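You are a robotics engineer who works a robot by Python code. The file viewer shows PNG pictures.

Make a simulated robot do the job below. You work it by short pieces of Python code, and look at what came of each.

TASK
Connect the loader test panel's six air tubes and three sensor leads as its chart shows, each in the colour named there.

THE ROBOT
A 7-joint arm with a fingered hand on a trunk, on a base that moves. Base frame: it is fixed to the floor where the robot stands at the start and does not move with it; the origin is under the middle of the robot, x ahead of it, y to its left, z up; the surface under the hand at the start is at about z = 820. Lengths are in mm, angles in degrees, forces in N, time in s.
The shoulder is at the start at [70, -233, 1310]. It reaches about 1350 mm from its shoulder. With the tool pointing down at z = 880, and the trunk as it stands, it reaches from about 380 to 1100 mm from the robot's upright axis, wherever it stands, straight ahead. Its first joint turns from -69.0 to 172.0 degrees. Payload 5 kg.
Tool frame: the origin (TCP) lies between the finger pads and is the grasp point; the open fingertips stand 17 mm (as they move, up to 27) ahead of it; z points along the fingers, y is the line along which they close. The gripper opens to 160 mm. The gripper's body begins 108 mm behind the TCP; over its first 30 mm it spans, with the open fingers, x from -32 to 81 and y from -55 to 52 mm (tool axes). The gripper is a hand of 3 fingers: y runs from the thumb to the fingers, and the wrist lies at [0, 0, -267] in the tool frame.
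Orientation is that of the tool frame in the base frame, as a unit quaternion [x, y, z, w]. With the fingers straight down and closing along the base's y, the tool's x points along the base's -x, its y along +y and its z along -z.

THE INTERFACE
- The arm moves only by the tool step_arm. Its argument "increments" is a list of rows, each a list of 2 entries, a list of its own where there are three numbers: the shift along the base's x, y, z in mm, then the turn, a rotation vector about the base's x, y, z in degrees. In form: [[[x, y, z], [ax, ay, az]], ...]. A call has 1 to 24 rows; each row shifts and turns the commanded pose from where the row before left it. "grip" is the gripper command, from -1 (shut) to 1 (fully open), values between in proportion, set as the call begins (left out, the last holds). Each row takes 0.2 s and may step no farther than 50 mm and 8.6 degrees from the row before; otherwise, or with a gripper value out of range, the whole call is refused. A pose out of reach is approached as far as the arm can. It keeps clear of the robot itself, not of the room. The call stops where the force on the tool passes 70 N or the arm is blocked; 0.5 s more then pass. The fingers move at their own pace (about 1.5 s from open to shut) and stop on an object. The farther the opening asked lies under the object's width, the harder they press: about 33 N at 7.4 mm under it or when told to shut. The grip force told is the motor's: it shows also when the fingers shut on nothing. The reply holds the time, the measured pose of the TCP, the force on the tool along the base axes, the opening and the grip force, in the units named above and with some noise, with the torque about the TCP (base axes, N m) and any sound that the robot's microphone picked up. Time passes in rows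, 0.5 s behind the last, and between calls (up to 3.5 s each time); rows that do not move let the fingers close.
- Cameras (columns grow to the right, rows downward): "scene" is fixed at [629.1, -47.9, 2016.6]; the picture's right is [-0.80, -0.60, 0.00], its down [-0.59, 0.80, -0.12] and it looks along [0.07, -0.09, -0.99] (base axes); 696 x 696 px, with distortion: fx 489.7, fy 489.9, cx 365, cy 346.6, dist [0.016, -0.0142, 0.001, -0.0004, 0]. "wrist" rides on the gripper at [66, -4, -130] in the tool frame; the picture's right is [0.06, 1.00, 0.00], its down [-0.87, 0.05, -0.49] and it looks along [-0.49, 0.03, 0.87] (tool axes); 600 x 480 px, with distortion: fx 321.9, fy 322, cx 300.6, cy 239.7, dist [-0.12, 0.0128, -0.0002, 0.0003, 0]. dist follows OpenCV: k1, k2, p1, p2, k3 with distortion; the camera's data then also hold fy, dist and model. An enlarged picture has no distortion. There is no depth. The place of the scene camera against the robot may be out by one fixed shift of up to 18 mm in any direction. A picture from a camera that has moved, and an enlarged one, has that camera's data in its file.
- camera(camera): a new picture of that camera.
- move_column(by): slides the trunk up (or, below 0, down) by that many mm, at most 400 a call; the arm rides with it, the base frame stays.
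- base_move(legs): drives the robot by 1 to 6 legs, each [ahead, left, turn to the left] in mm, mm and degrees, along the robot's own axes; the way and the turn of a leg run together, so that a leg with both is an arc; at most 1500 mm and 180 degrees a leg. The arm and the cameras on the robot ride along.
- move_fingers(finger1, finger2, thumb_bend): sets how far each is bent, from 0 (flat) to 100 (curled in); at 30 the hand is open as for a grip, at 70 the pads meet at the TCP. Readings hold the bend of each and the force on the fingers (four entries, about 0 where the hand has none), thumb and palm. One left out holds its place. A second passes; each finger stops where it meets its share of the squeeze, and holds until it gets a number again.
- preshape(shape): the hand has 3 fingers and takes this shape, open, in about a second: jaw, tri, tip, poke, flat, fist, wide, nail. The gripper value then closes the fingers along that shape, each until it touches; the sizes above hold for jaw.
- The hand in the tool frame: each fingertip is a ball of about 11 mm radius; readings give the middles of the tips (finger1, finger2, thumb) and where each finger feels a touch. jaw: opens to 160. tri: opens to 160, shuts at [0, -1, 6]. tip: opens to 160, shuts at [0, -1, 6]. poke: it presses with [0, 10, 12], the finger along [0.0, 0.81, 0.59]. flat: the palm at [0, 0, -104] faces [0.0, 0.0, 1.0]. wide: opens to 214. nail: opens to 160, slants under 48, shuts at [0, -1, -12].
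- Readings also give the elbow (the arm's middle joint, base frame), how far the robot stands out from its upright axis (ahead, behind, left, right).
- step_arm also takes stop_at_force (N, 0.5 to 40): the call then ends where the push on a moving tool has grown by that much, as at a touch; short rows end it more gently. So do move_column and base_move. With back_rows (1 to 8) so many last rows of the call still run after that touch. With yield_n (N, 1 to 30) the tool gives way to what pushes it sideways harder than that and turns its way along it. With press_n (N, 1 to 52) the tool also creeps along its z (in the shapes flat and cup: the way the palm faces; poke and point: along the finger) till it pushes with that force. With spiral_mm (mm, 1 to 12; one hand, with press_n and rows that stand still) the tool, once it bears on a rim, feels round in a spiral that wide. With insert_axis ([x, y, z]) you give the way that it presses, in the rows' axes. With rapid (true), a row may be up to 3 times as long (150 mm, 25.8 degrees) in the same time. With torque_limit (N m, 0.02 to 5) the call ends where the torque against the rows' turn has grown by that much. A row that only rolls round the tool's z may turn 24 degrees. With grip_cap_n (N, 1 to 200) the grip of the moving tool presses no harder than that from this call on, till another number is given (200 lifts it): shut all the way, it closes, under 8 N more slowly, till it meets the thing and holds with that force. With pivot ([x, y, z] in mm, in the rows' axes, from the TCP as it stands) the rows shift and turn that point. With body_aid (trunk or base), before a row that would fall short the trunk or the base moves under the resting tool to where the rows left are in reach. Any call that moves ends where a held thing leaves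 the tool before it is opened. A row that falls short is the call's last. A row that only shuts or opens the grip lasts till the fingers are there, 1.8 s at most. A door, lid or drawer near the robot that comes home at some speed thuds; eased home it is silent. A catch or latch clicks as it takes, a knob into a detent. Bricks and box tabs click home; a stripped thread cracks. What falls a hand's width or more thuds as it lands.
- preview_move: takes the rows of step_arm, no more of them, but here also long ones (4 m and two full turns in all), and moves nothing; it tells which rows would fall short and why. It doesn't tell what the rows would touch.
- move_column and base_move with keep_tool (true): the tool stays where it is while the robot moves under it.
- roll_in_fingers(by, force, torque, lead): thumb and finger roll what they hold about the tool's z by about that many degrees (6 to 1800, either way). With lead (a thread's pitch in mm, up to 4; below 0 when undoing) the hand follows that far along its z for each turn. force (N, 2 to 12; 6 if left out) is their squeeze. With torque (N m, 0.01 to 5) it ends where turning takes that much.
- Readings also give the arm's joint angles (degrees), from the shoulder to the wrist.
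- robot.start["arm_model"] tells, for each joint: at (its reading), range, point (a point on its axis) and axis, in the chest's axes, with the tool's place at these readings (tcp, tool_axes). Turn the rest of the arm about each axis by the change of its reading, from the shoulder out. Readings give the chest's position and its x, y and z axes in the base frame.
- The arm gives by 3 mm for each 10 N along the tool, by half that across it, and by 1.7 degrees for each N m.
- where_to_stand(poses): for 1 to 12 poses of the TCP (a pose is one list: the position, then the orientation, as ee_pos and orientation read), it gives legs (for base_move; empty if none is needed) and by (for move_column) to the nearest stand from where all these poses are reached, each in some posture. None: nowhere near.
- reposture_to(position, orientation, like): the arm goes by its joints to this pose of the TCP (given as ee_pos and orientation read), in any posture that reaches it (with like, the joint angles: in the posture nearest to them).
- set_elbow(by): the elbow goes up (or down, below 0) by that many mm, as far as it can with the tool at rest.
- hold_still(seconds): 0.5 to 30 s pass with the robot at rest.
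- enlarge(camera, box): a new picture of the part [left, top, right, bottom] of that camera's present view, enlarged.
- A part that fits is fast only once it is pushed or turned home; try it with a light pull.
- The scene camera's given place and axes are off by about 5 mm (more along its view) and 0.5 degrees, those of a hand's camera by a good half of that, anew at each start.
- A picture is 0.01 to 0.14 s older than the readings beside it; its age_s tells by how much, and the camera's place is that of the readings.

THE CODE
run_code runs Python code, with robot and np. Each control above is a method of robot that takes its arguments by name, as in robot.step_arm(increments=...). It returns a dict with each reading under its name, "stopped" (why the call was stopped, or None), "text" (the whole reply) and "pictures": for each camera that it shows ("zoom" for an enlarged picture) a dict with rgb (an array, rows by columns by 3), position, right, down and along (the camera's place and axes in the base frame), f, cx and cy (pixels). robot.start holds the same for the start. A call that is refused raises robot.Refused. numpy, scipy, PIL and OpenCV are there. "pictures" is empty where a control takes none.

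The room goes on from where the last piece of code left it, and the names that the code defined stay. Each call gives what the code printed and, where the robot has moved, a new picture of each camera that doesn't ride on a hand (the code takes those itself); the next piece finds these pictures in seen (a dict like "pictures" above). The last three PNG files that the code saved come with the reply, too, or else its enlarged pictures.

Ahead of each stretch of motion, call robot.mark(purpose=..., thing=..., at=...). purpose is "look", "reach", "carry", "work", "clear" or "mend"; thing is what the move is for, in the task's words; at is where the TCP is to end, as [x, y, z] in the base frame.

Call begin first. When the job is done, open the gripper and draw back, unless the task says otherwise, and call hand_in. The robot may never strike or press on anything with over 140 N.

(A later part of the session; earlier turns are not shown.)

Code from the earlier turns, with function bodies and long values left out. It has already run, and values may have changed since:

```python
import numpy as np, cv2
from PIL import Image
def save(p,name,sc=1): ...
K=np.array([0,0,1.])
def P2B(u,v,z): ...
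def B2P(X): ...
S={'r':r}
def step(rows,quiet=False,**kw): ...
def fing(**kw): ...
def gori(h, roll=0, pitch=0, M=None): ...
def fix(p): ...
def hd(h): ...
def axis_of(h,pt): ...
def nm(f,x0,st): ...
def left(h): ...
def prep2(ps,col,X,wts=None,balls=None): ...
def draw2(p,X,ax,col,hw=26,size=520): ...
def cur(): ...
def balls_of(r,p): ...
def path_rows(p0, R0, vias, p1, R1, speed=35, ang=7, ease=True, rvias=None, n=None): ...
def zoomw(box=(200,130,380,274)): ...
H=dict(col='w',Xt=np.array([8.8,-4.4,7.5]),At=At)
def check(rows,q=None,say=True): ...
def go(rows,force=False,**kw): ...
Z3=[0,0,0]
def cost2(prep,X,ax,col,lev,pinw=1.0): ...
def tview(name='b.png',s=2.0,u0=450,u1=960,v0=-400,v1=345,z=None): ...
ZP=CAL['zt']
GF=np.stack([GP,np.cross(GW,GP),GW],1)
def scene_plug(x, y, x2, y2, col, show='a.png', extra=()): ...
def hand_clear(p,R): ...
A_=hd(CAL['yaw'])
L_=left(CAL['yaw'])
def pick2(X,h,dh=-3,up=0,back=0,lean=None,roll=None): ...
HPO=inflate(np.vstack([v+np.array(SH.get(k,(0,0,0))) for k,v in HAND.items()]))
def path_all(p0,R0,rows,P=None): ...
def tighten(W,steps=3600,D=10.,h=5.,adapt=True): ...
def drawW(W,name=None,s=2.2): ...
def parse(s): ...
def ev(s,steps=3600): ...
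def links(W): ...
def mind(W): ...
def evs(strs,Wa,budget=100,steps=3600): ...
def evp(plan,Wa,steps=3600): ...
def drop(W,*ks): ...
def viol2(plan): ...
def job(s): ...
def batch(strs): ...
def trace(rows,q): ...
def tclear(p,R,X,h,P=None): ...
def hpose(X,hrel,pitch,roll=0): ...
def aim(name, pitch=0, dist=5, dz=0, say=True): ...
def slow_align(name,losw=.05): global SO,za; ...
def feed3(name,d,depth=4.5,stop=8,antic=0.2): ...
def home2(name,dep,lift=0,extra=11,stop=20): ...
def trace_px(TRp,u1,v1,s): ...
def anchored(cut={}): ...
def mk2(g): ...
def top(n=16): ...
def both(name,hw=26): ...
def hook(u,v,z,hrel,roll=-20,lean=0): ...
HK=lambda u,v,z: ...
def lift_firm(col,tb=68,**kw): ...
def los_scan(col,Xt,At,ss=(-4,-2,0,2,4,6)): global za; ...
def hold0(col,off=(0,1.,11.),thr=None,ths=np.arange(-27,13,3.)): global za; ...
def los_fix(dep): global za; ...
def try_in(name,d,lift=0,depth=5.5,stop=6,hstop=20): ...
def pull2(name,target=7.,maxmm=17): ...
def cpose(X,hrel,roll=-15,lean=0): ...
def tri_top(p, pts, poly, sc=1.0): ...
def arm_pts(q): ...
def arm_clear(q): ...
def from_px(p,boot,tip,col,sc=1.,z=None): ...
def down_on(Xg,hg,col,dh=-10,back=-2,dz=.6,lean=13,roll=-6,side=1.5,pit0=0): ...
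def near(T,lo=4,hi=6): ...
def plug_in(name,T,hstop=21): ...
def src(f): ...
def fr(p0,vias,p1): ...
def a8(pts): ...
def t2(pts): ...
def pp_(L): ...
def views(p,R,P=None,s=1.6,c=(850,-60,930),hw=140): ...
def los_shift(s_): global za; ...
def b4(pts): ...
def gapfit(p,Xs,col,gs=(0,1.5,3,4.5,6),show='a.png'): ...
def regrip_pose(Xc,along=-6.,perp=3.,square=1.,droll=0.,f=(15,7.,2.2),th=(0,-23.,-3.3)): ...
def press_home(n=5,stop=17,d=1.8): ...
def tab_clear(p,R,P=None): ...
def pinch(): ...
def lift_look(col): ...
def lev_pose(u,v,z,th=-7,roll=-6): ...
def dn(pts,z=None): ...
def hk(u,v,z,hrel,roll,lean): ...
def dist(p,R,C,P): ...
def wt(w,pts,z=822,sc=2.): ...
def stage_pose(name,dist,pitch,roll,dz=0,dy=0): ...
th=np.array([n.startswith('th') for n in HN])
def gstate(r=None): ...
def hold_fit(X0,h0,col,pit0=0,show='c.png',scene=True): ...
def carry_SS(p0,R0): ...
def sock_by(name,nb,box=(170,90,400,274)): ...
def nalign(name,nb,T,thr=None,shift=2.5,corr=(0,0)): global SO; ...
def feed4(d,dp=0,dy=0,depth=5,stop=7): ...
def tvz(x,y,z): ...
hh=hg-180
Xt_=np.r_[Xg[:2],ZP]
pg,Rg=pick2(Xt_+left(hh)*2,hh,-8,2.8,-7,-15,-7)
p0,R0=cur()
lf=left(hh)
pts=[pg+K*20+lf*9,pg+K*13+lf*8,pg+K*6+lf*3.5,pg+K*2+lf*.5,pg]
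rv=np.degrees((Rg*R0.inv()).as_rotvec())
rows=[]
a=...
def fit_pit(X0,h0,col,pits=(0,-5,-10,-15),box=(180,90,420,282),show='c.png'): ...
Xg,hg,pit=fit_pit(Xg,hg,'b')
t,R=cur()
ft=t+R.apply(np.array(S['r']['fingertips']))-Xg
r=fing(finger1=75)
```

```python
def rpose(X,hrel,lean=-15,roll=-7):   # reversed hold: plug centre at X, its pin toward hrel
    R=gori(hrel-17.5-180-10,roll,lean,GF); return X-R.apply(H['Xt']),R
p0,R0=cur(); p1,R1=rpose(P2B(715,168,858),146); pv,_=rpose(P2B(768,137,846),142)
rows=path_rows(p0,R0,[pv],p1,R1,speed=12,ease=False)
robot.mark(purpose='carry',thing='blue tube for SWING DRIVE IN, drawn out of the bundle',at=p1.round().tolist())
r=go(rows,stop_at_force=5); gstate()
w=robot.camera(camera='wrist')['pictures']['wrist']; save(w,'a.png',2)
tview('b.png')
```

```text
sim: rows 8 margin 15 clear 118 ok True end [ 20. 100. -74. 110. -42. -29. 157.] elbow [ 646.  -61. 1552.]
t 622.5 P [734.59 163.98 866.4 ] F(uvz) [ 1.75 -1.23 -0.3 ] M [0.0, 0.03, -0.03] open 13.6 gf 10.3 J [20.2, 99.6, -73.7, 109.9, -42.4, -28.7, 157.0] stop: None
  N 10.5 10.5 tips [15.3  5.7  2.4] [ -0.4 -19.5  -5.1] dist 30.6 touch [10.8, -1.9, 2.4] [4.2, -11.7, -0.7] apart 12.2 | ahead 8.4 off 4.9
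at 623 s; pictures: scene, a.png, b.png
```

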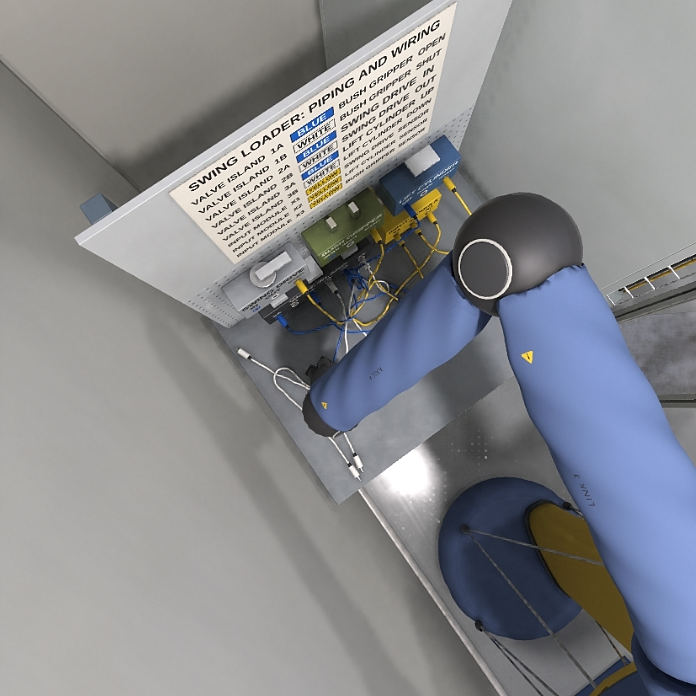

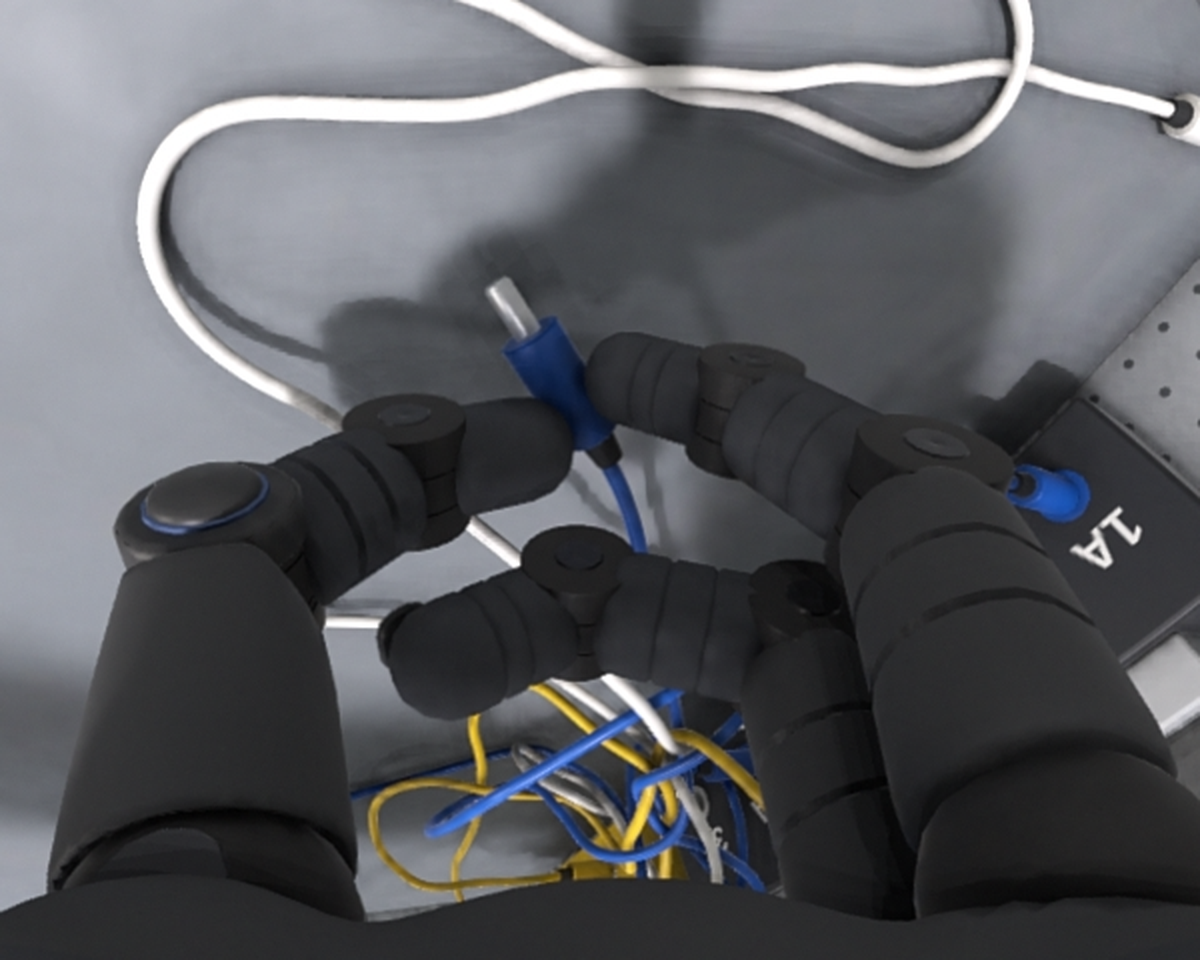

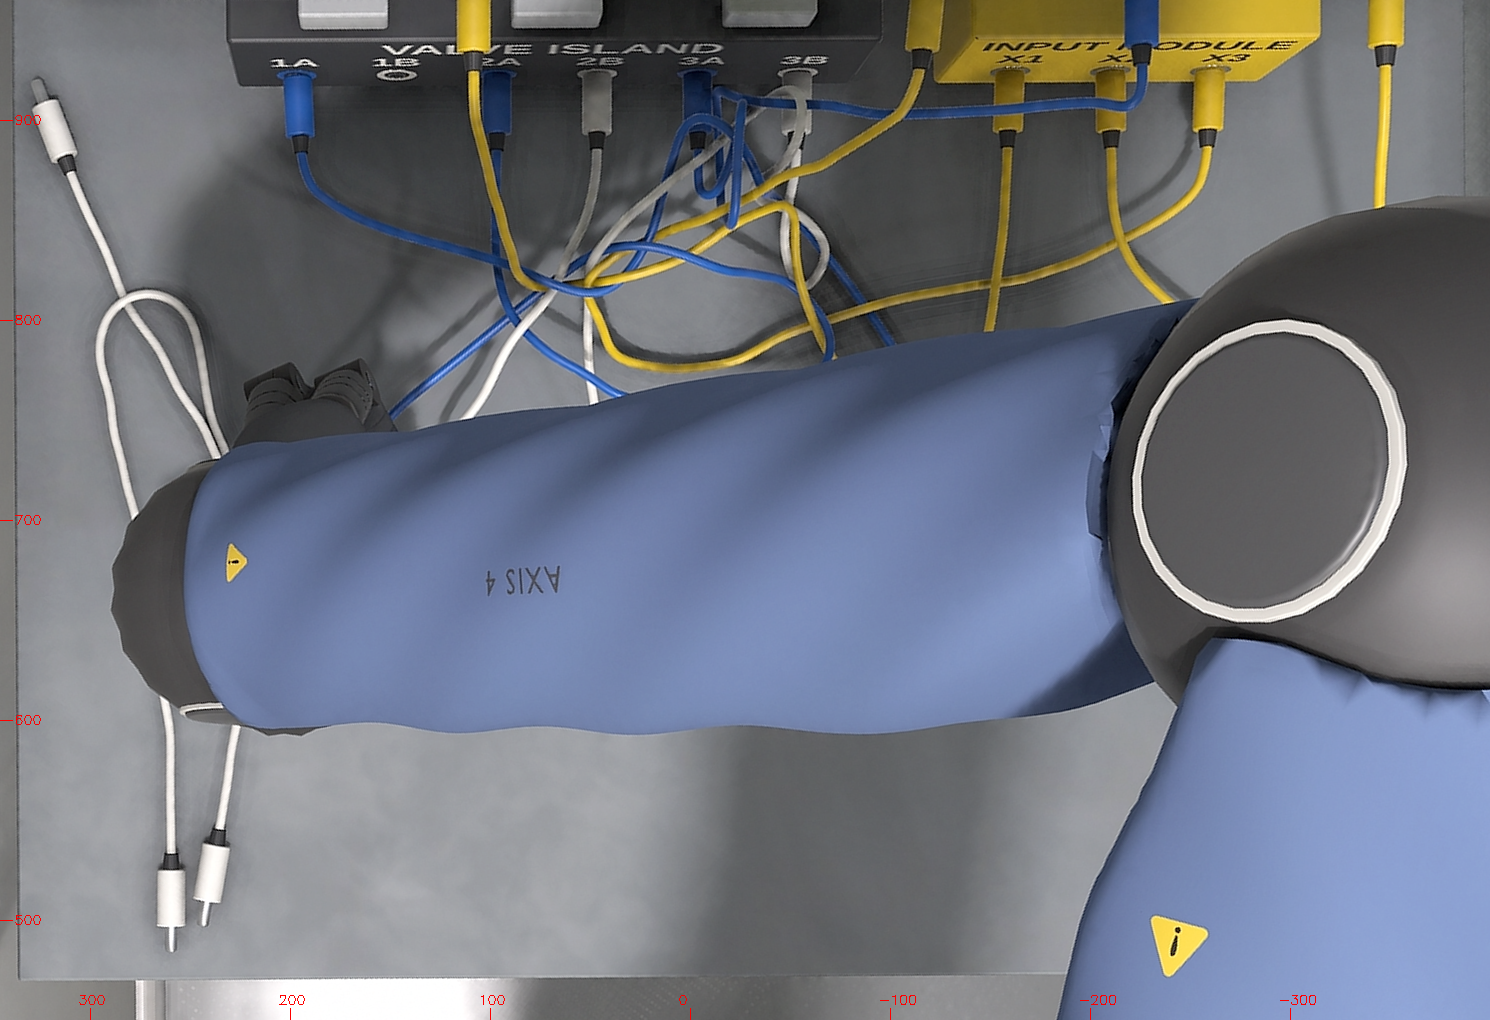

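```python
p0,R0=cur(); p1,R1=rpose(P2B(632,172,862),158); pv,_=rpose(P2B(675,178,860),152)
rows=path_rows(p0,R0,[pv],p1,R1,speed=12,ease=False)
r=go(rows,stop_at_force=3.5); gstate()
w=robot.camera(camera='wrist')['pictures']['wrist']; save(w,'a.png',2)
tview('b.png')
```

```text
sim: rows 8 margin 15 clear 114 ok True end [ 19. 100. -75. 120. -38. -38. 150.] elbow [ 645.  -62. 1558.]
t 626.7 P [647.4  170.47 872.5 ] F(uvz) [ 2.14 -0.48  0.4 ] M [0.04, 0.02, 0.02] open 13.8 gf 11.2 J [18.2, 100.2, -74.8, 120.4, -37.8, -38.2, 149.7] stop: None
  N 10.4 11.6 tips [15.3  5.7  2.4] [ -0.5 -19.6  -4. ] dist 30.5 touch [11.1, -2.2, 4.0] [5.3, -12.8, 3.0] apart 12.1 | ahead 8.5 off 4.5
at 627 s; pictures: scene, a.png, b.png
```

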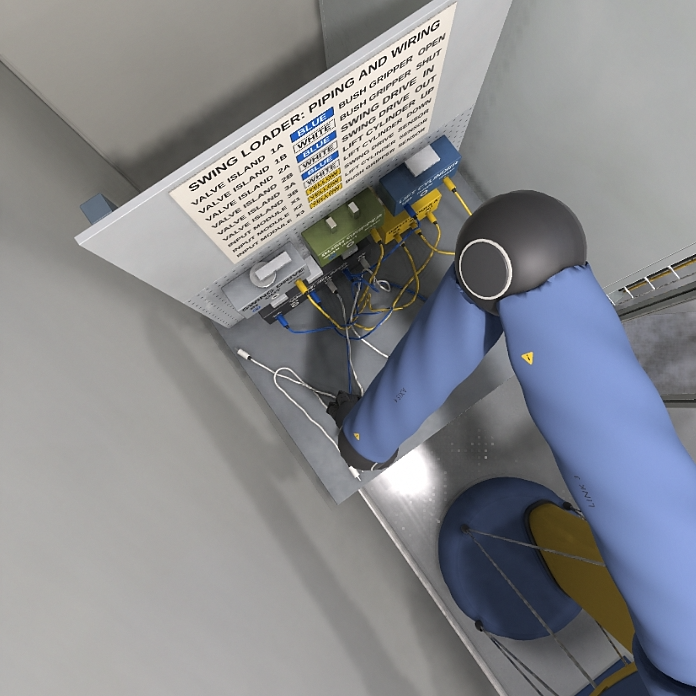

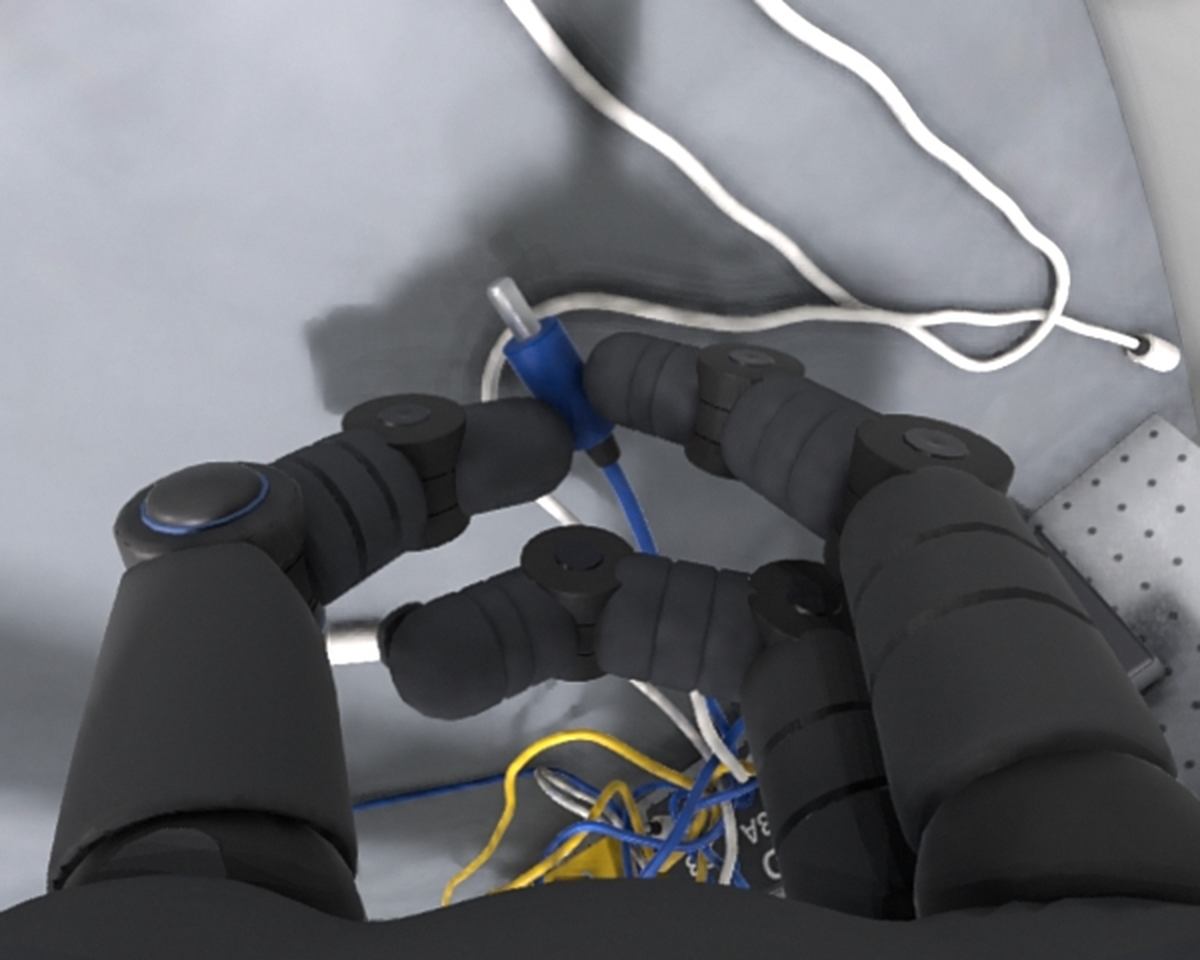

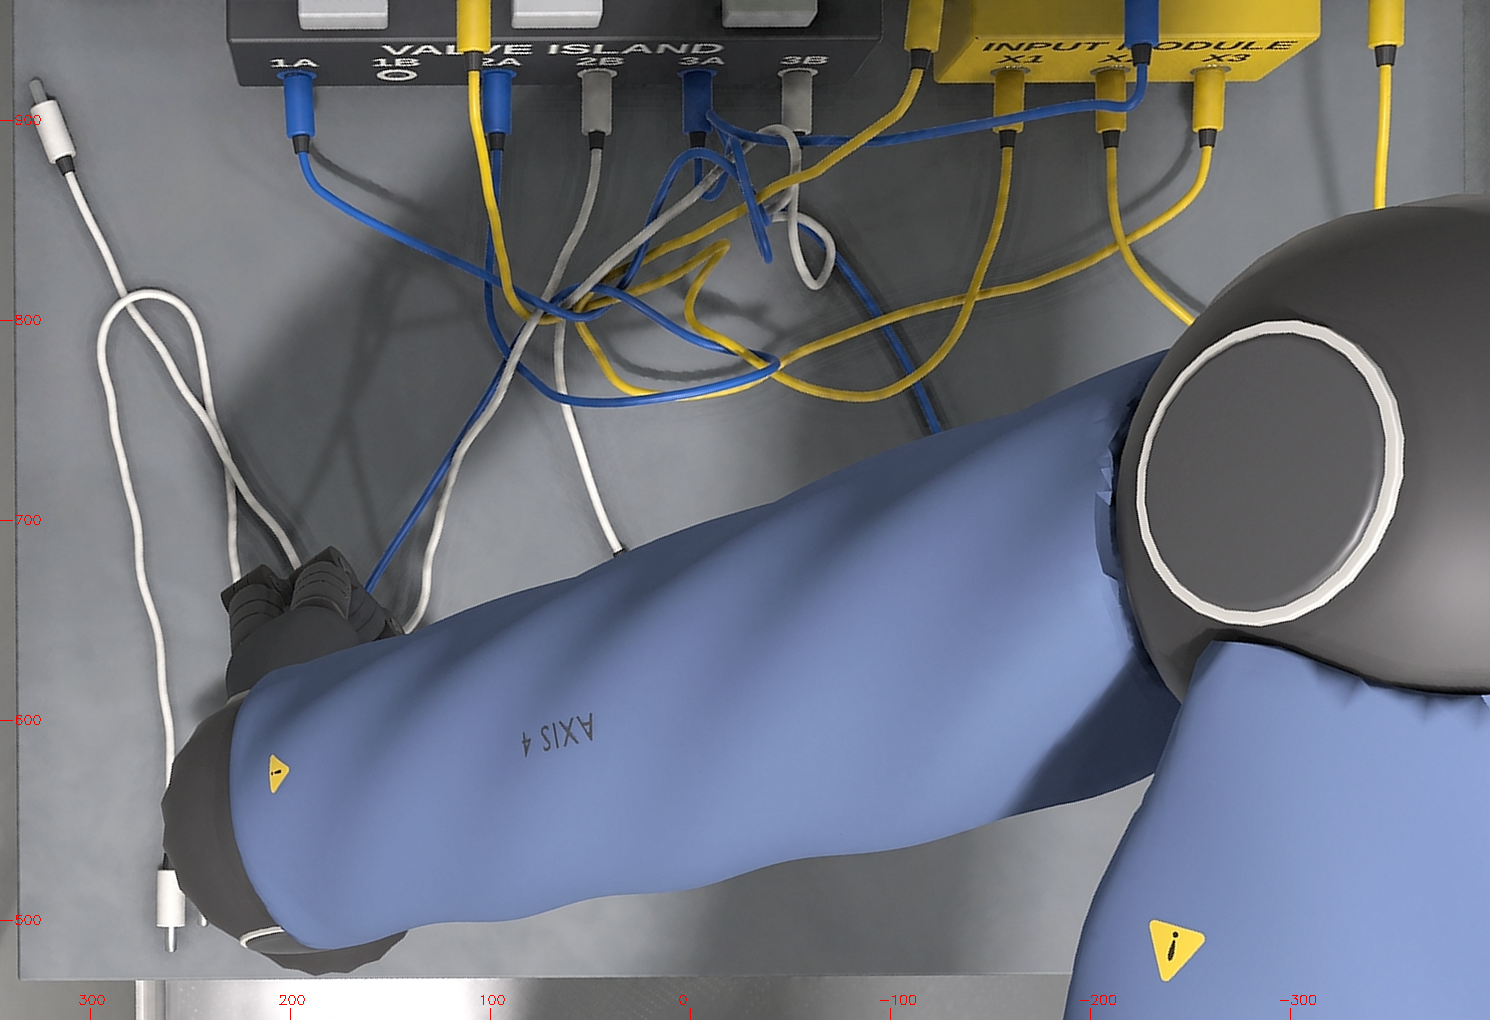

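```python
p0,R0=cur(); p1,R1=rpose(P2B(528,85,885),177); pv,_=rpose(P2B(575,142,895),166)
rows=path_rows(p0,R0,[pv],p1,R1,speed=12,ease=False); p2,R2=rpose(P2B(570,70,835),181); check(rows+path_rows(p1,R1,[],p2,R2))
robot.mark(purpose='carry',thing='blue tube for SWING DRIVE IN, drawn out of the bundle',at=p2.round().tolist())
r=go(rows,stop_at_force=3.5); gstate()
w=robot.camera(camera='wrist')['pictures']['wrist']; save(w,'a.png',2)
tview('b.png')
```

```text
sim: rows 16 margin 10 clear 135 ok True end [ 11. 103. -94. 125.   5. -42. 107.] elbow [ 642.  -68. 1582.]
sim: rows 13 margin 10 clear 135 ok True end [ 12. 106. -90. 134.  -2. -47. 115.] elbow [ 635.  -74. 1613.]
t 632.5 P [564.67 112.3  901.5 ] F(uvz) [ 3.97 -0.63  0.5 ] M [-0.02, 0.01, 0.02] open 10.6 gf 12.0 J [13.4, 106.2, -84.2, 132.4, -14.9, -46.2, 126.5] stop: stopped in row 11: the force on the tool changed by as much as was asked; the commanded pose now lies on the row's line, as far along as the tool got
  N 11.5 12.9 tips [14.6  0.8  0.8] [ -0.5 -19.6  -4. ] dist 25.8 touch [11.5, -3.6, 3.5] [5.5, -12.7, 4.9] apart 11.0 | ahead 7.4 off 3.4
at 632 s; pictures: scene, a.png, b.png
```

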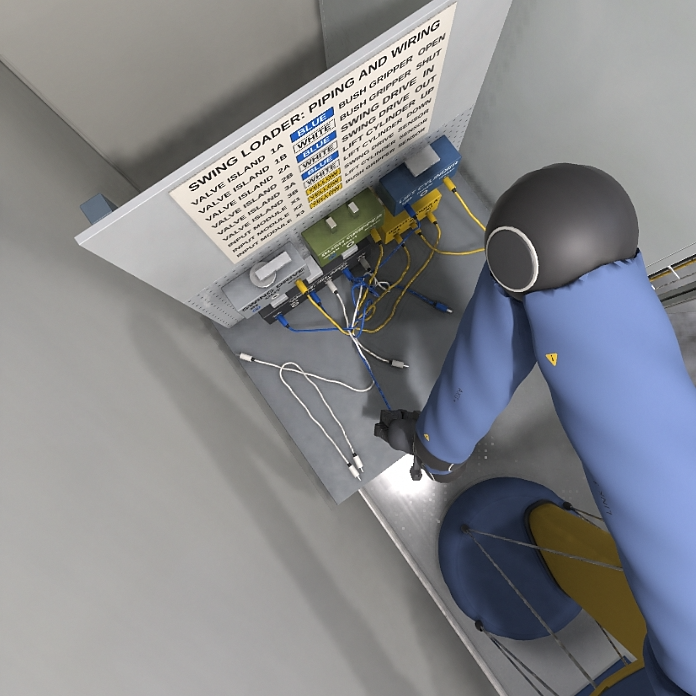

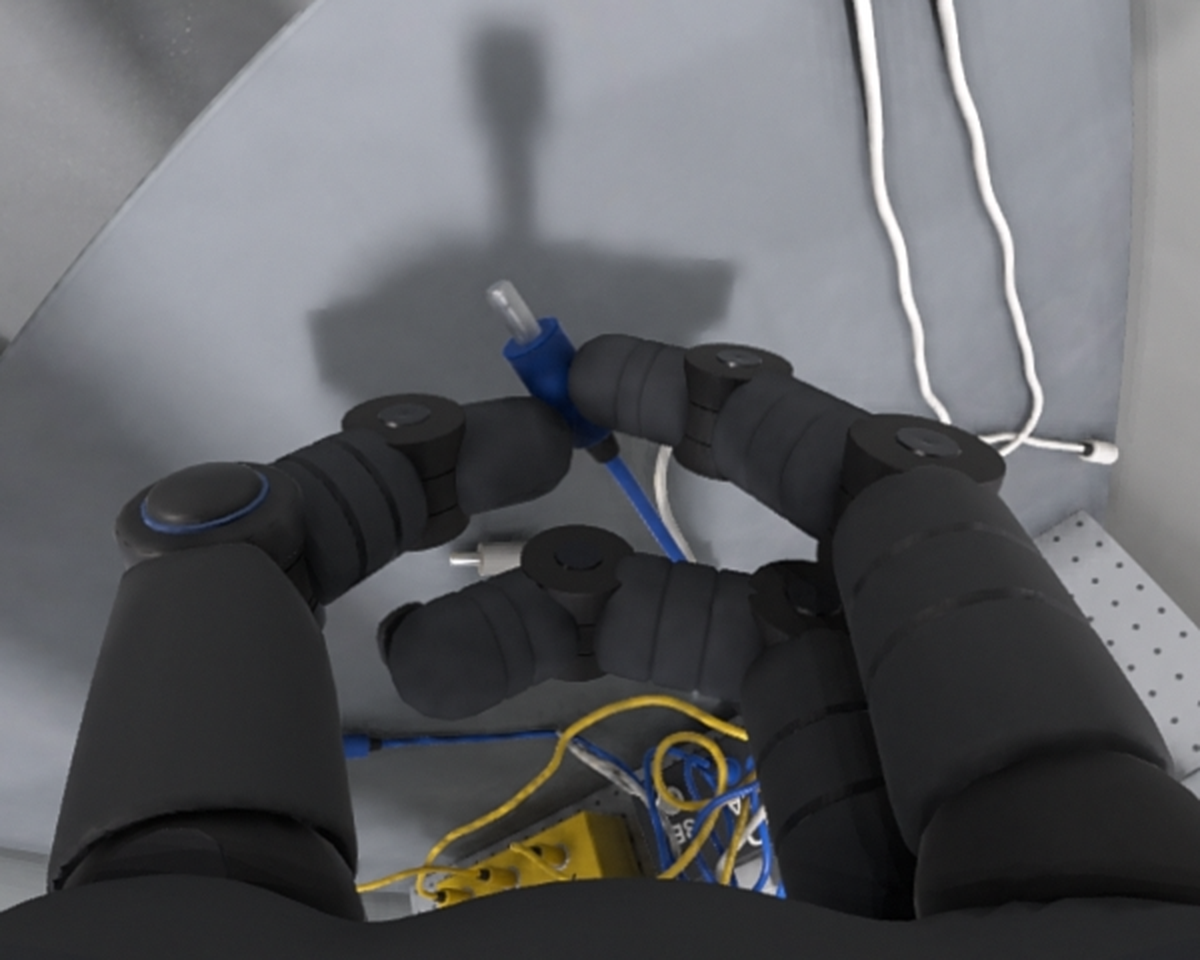

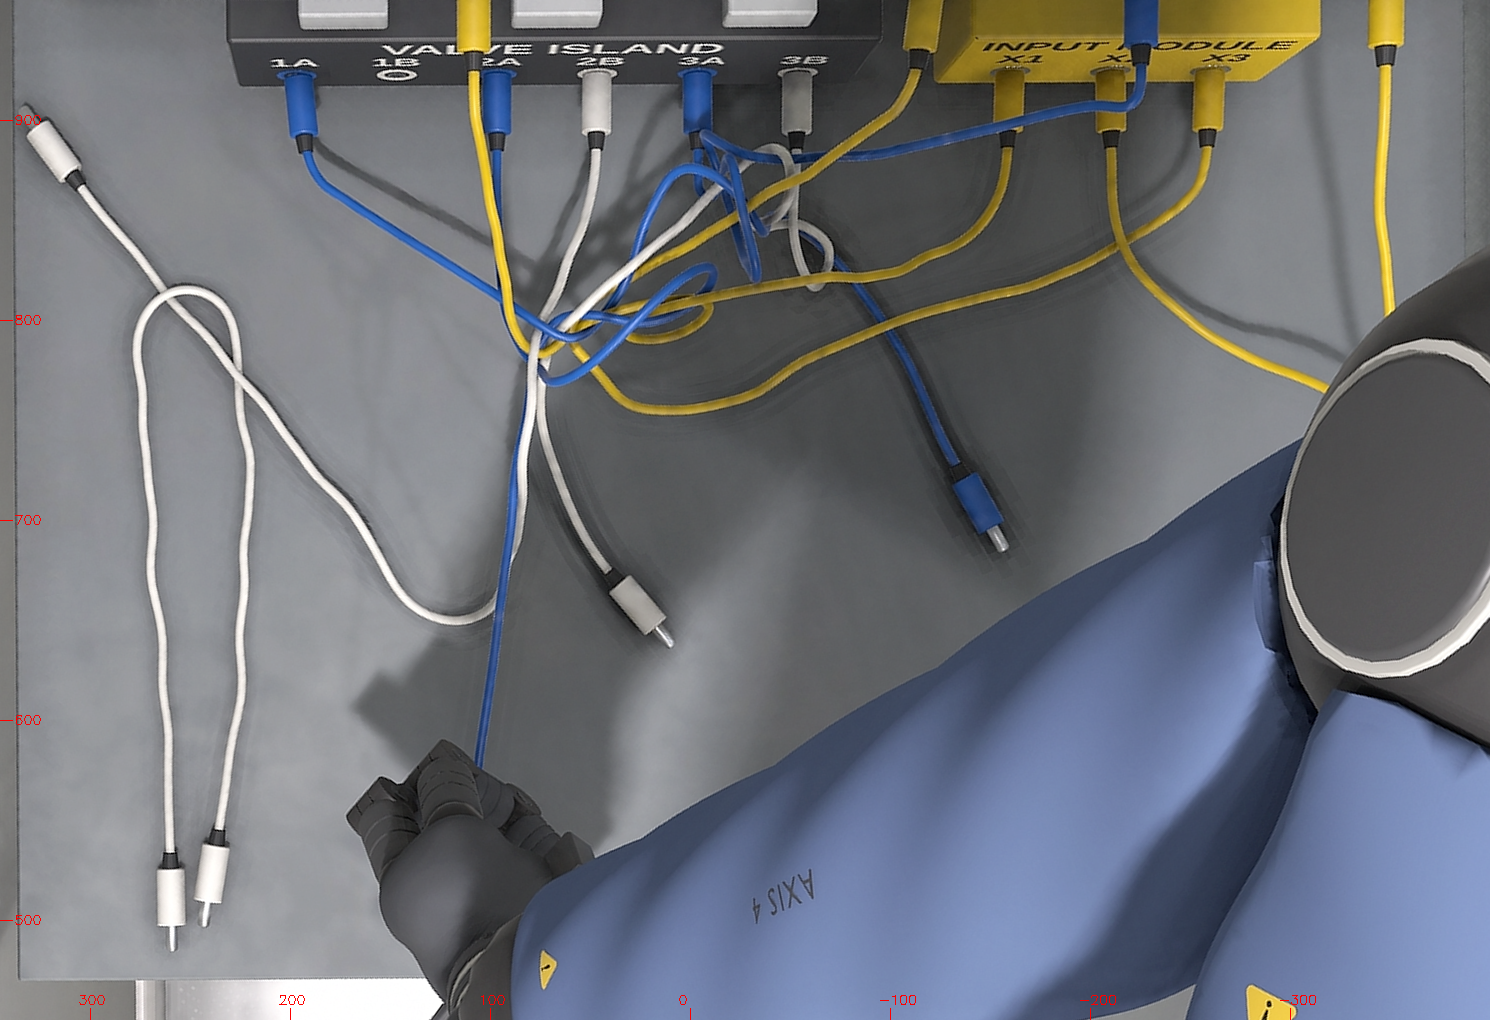

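```python
p0,R0=cur(); pe,Re=pick2(P2B(600,80,ZP),181-17.5-180,-10,5.5,-5,-15,-7)
rows=path_rows(p0,R0,[pe+K*22-A_*10+L_*8],pe,Re,speed=22)
robot.mark(purpose='carry',thing='blue tube for SWING DRIVE IN, laid ready',at=pe.round().tolist())
r=go(rows); gstate()
w=robot.camera(camera='wrist')['pictures']['wrist']; save(w,'a.png',2)
tview('b.png')
```

```text
sim: rows 5 margin 12 clear 183 ok True end [ 10. 103. -92. 123.   5. -39. 107.] elbow [ 641.  -67. 1587.]
t 633.8 P [604.5   72.74 842.8 ] F(uvz) [-0.01 -0.32 -0.6 ] M [0.0, 0.01, 0.02] open 10.5 gf 11.7 J [9.9, 103.3, -92.5, 123.6, 5.4, -39.4, 107.1] stop: None
  N 11.3 12.5 tips [14.6  0.8  0.8] [ -0.5 -19.6  -4. ] dist 25.8 touch [12.2, -3.3, 3.2] [6.1, -14.6, 5.0] apart 13.0 | ahead 7.4 off 3.4
at 634 s; pictures: scene, a.png, b.png
```

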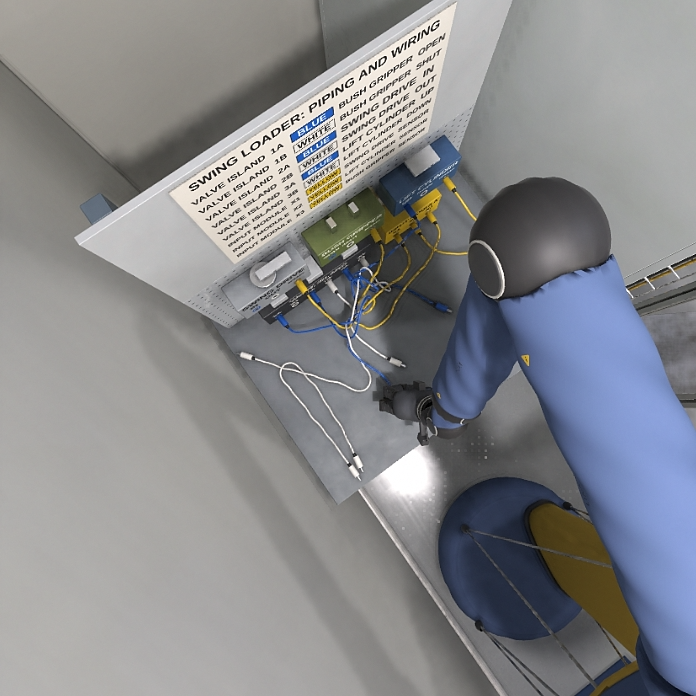

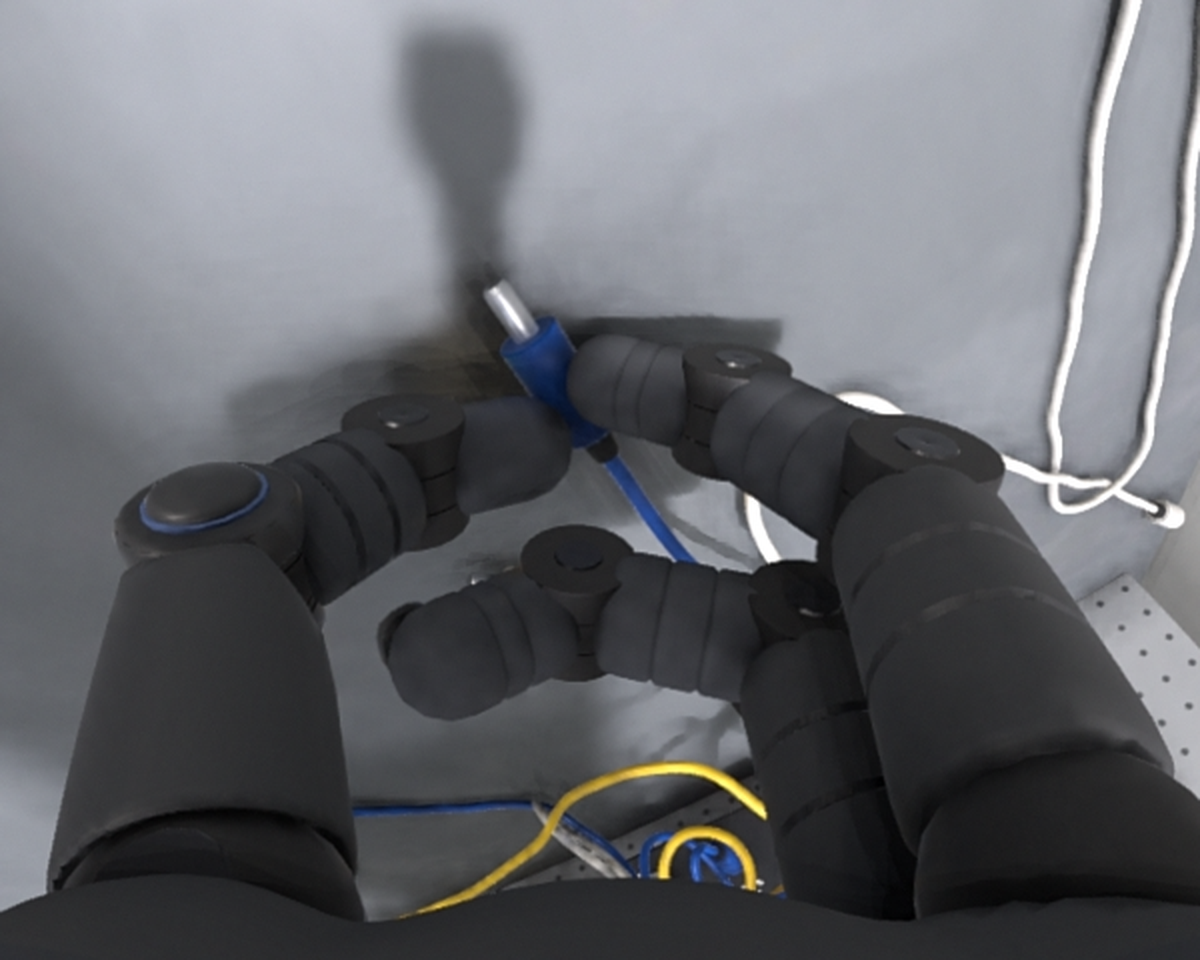

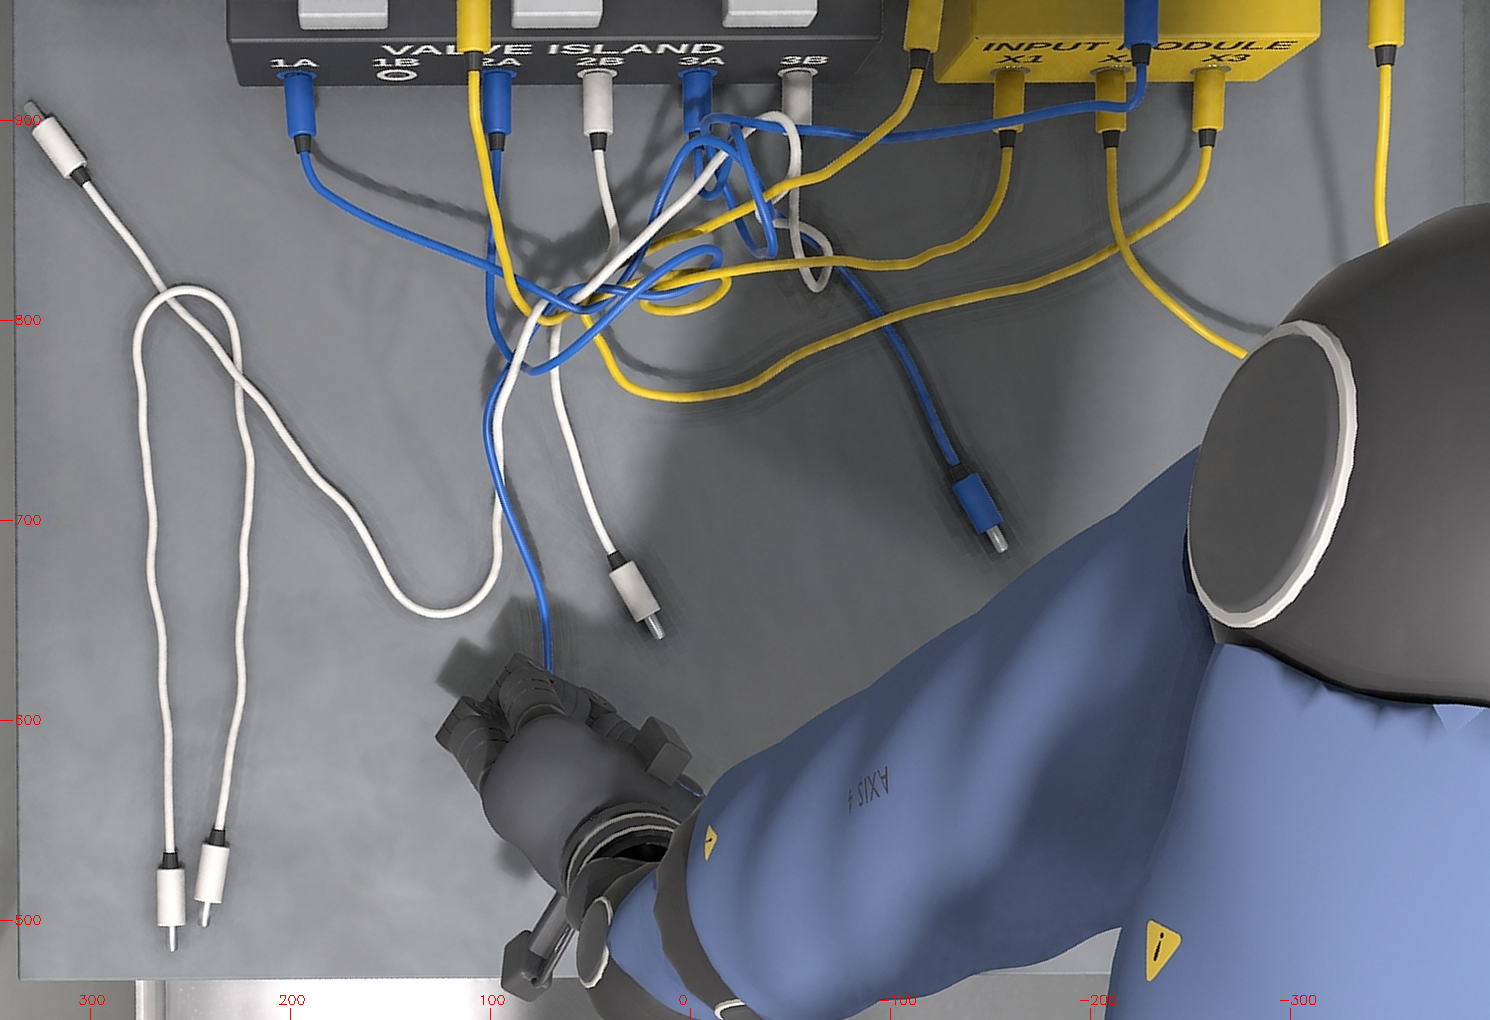

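```python
r=step([[(-A_*10-K*.5).tolist(),Z3],[(-A_*10-K*1.5).tolist(),Z3]]); gstate()
robot.mark(purpose='clear',thing='blue tube for SWING DRIVE IN, laid ready',at=(cur()[0]+K*25).round().tolist())
r=fing(finger1=65)
w=robot.camera(camera='wrist')['pictures']['wrist']; save(w,'a.png',2)
tview('b.png')
```

```text
t 634.6 P [585.99  74.25 840.7 ] F(uvz) [2.13 0.57 1.4 ] M [-0.01, -0.04, -0.01] open 10.5 gf 11.7 J [9.6, 102.4, -92.8, 125.2, 6.5, -41.9, 106.4] stop: None
  N 11.3 12.7 tips [14.6  0.8  0.8] [ -0.5 -19.6  -4. ] dist 25.8 touch [12.5, -4.3, 4.0] [5.7, -14.3, 4.5] apart 12.1 | ahead 7.4 off 3.4
t 635.7 bend [65.0, 100.0, 62.0] tips [[14.9, 20.6, 7.6], [-15.9, -25.9, -52.9], [0.0, -20.6, -2.5]] ff [0.0, 0.0, 0.1, 0.0, 0.0, 0.1] gf 0.1 F(uvz) [-0.28  0.54 -0.5 ] stop None
at 636 s; pictures: scene, a.png, b.png
```

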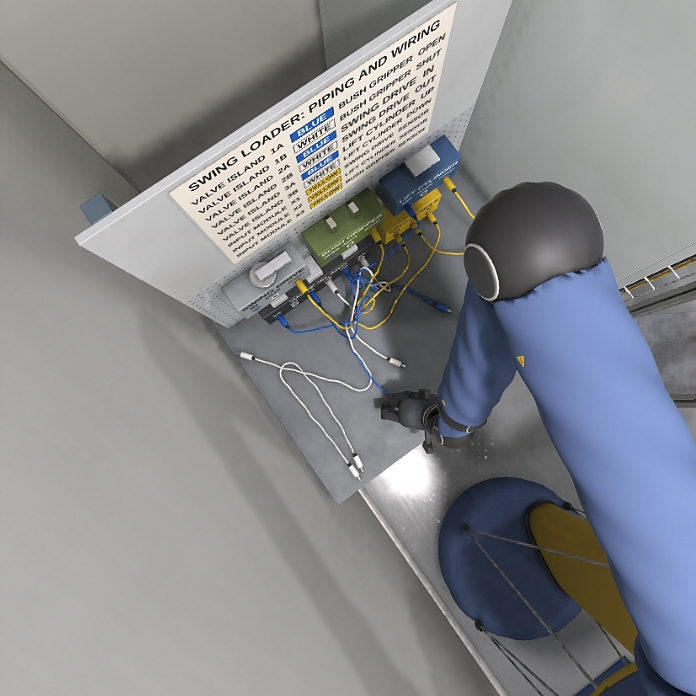

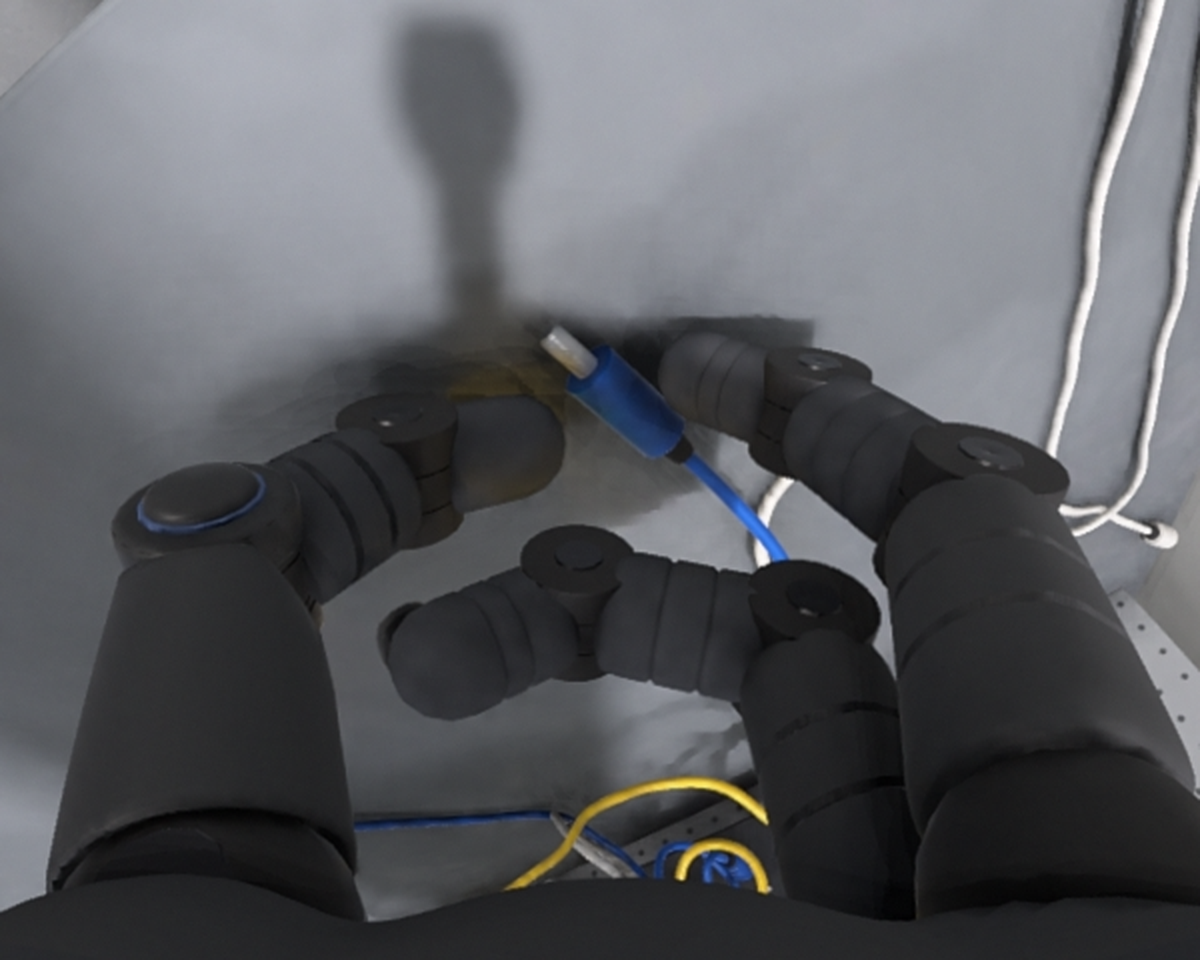

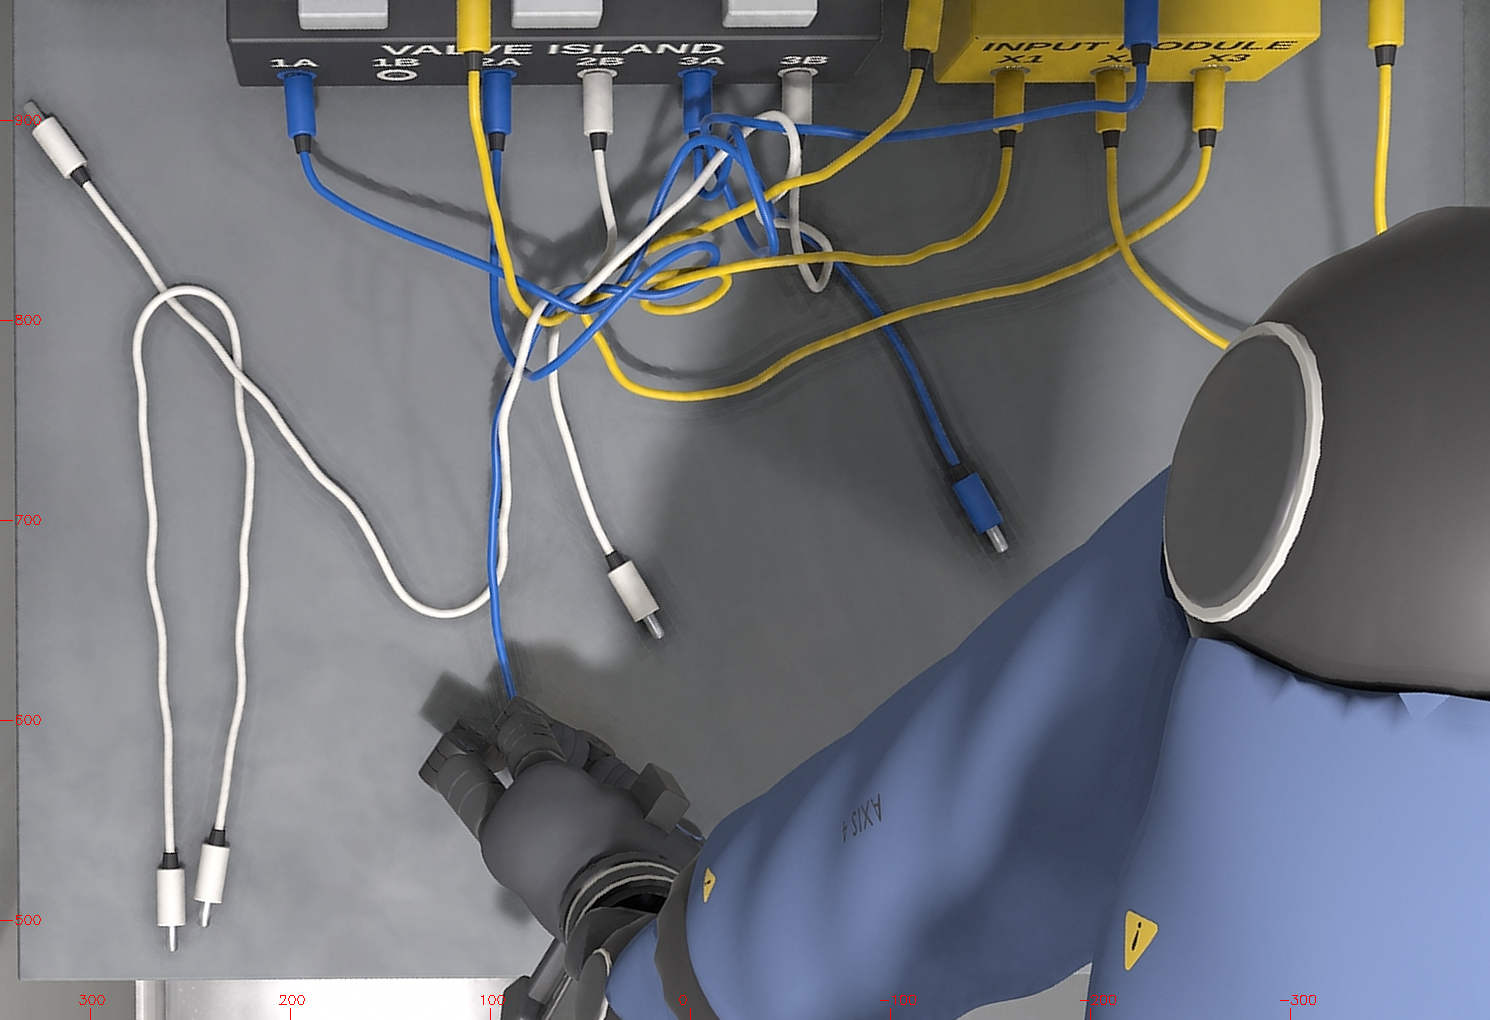

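```python
XB1,hB1=from_px(w,(688,457),(547,333),'b',sc=2.); print('B1a',B2P(XB1).round(),hB1+17.5)
Xa,ha=scene_plug(170,853,172,950,'w',show='a.png'); Xw,hw_=scene_plug(220,830,204,925,'w',show='c.png')
p0,R0=cur(); HS=(85,-22,2)
pa,Ra=hk(556,246.5,2,*HS); pm,Rm=hk(548,222,2,90,-22,2); pb,Rb=hk(526,194,2,100,-22,2)
rows=[[(K*12).tolist(),Z3]]+path_rows(p0+K*12,R0,[(p0+pa)/2+K*36,pa+K*22-L_*6],pa+K*8,Ra,speed=30,ang=8.2); ok,q1=check(rows)
sw=[[(-K*8).tolist(),Z3]]+path_rows(pa,Ra,[pm],pb,Rb,speed=13); ok,q2=check(sw,q1)
ph,Rh=pick2(Xa,ha,-12,26,0,7,-5); r3=[[(K*12).tolist(),Z3]]+path_rows(pb+K*12,Rb,[(pb+ph)/2+K*28],ph,Rh,speed=30,ang=8.2); check(r3,q2); print(hand_clear(ph-K*26,Rh))
CW=lambda X,h:np.array([X+hd(h)*s for s in np.arange(-22,26,2.)])
print(dist(pa,Ra,CW(Xa,ha),HPO),dist(pa,Ra,CW(Xw,hw_),HPO),dist(pm,Rm,CW(Xa,ha),HPO)); Q=B2P(pa+Ra.apply(HPO)); print('thumb low',Q[th,2].min()-819.6)
```

```text
B1a [591.  83. 827.] 193.36005669017686
plug [511.44 259.68 826.63] heading rel 180.9
plug [523.16 239.38 826.63] heading rel 170.7
sim: rows 14 margin 17 clear 166 ok True end [  8. 100. -88. 116.  27. -14.   5.] elbow [ 645.  -58. 1553.]
sim: rows 7 margin 28 clear 158 ok True end [  5. 100. -91. 115.  30.  -3.  -8.] elbow [ 645.  -57. 1556.]
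sim: rows 11 margin 21 clear 7 ok True end [  6.  86. -47.  92. -63.  36. -70.] elbow [ 650.  -17. 1428.]
{'box': np.float64(237.3), 'wall': np.float64(20.1), 'tab': np.float64(-1.4)}
(13.7, 'f1tip') (5.6, 'f1tip') (30.5, 'f1tip')
thumb low 11.03720947587749
at 636 s; pictures: a.png, c.png
```

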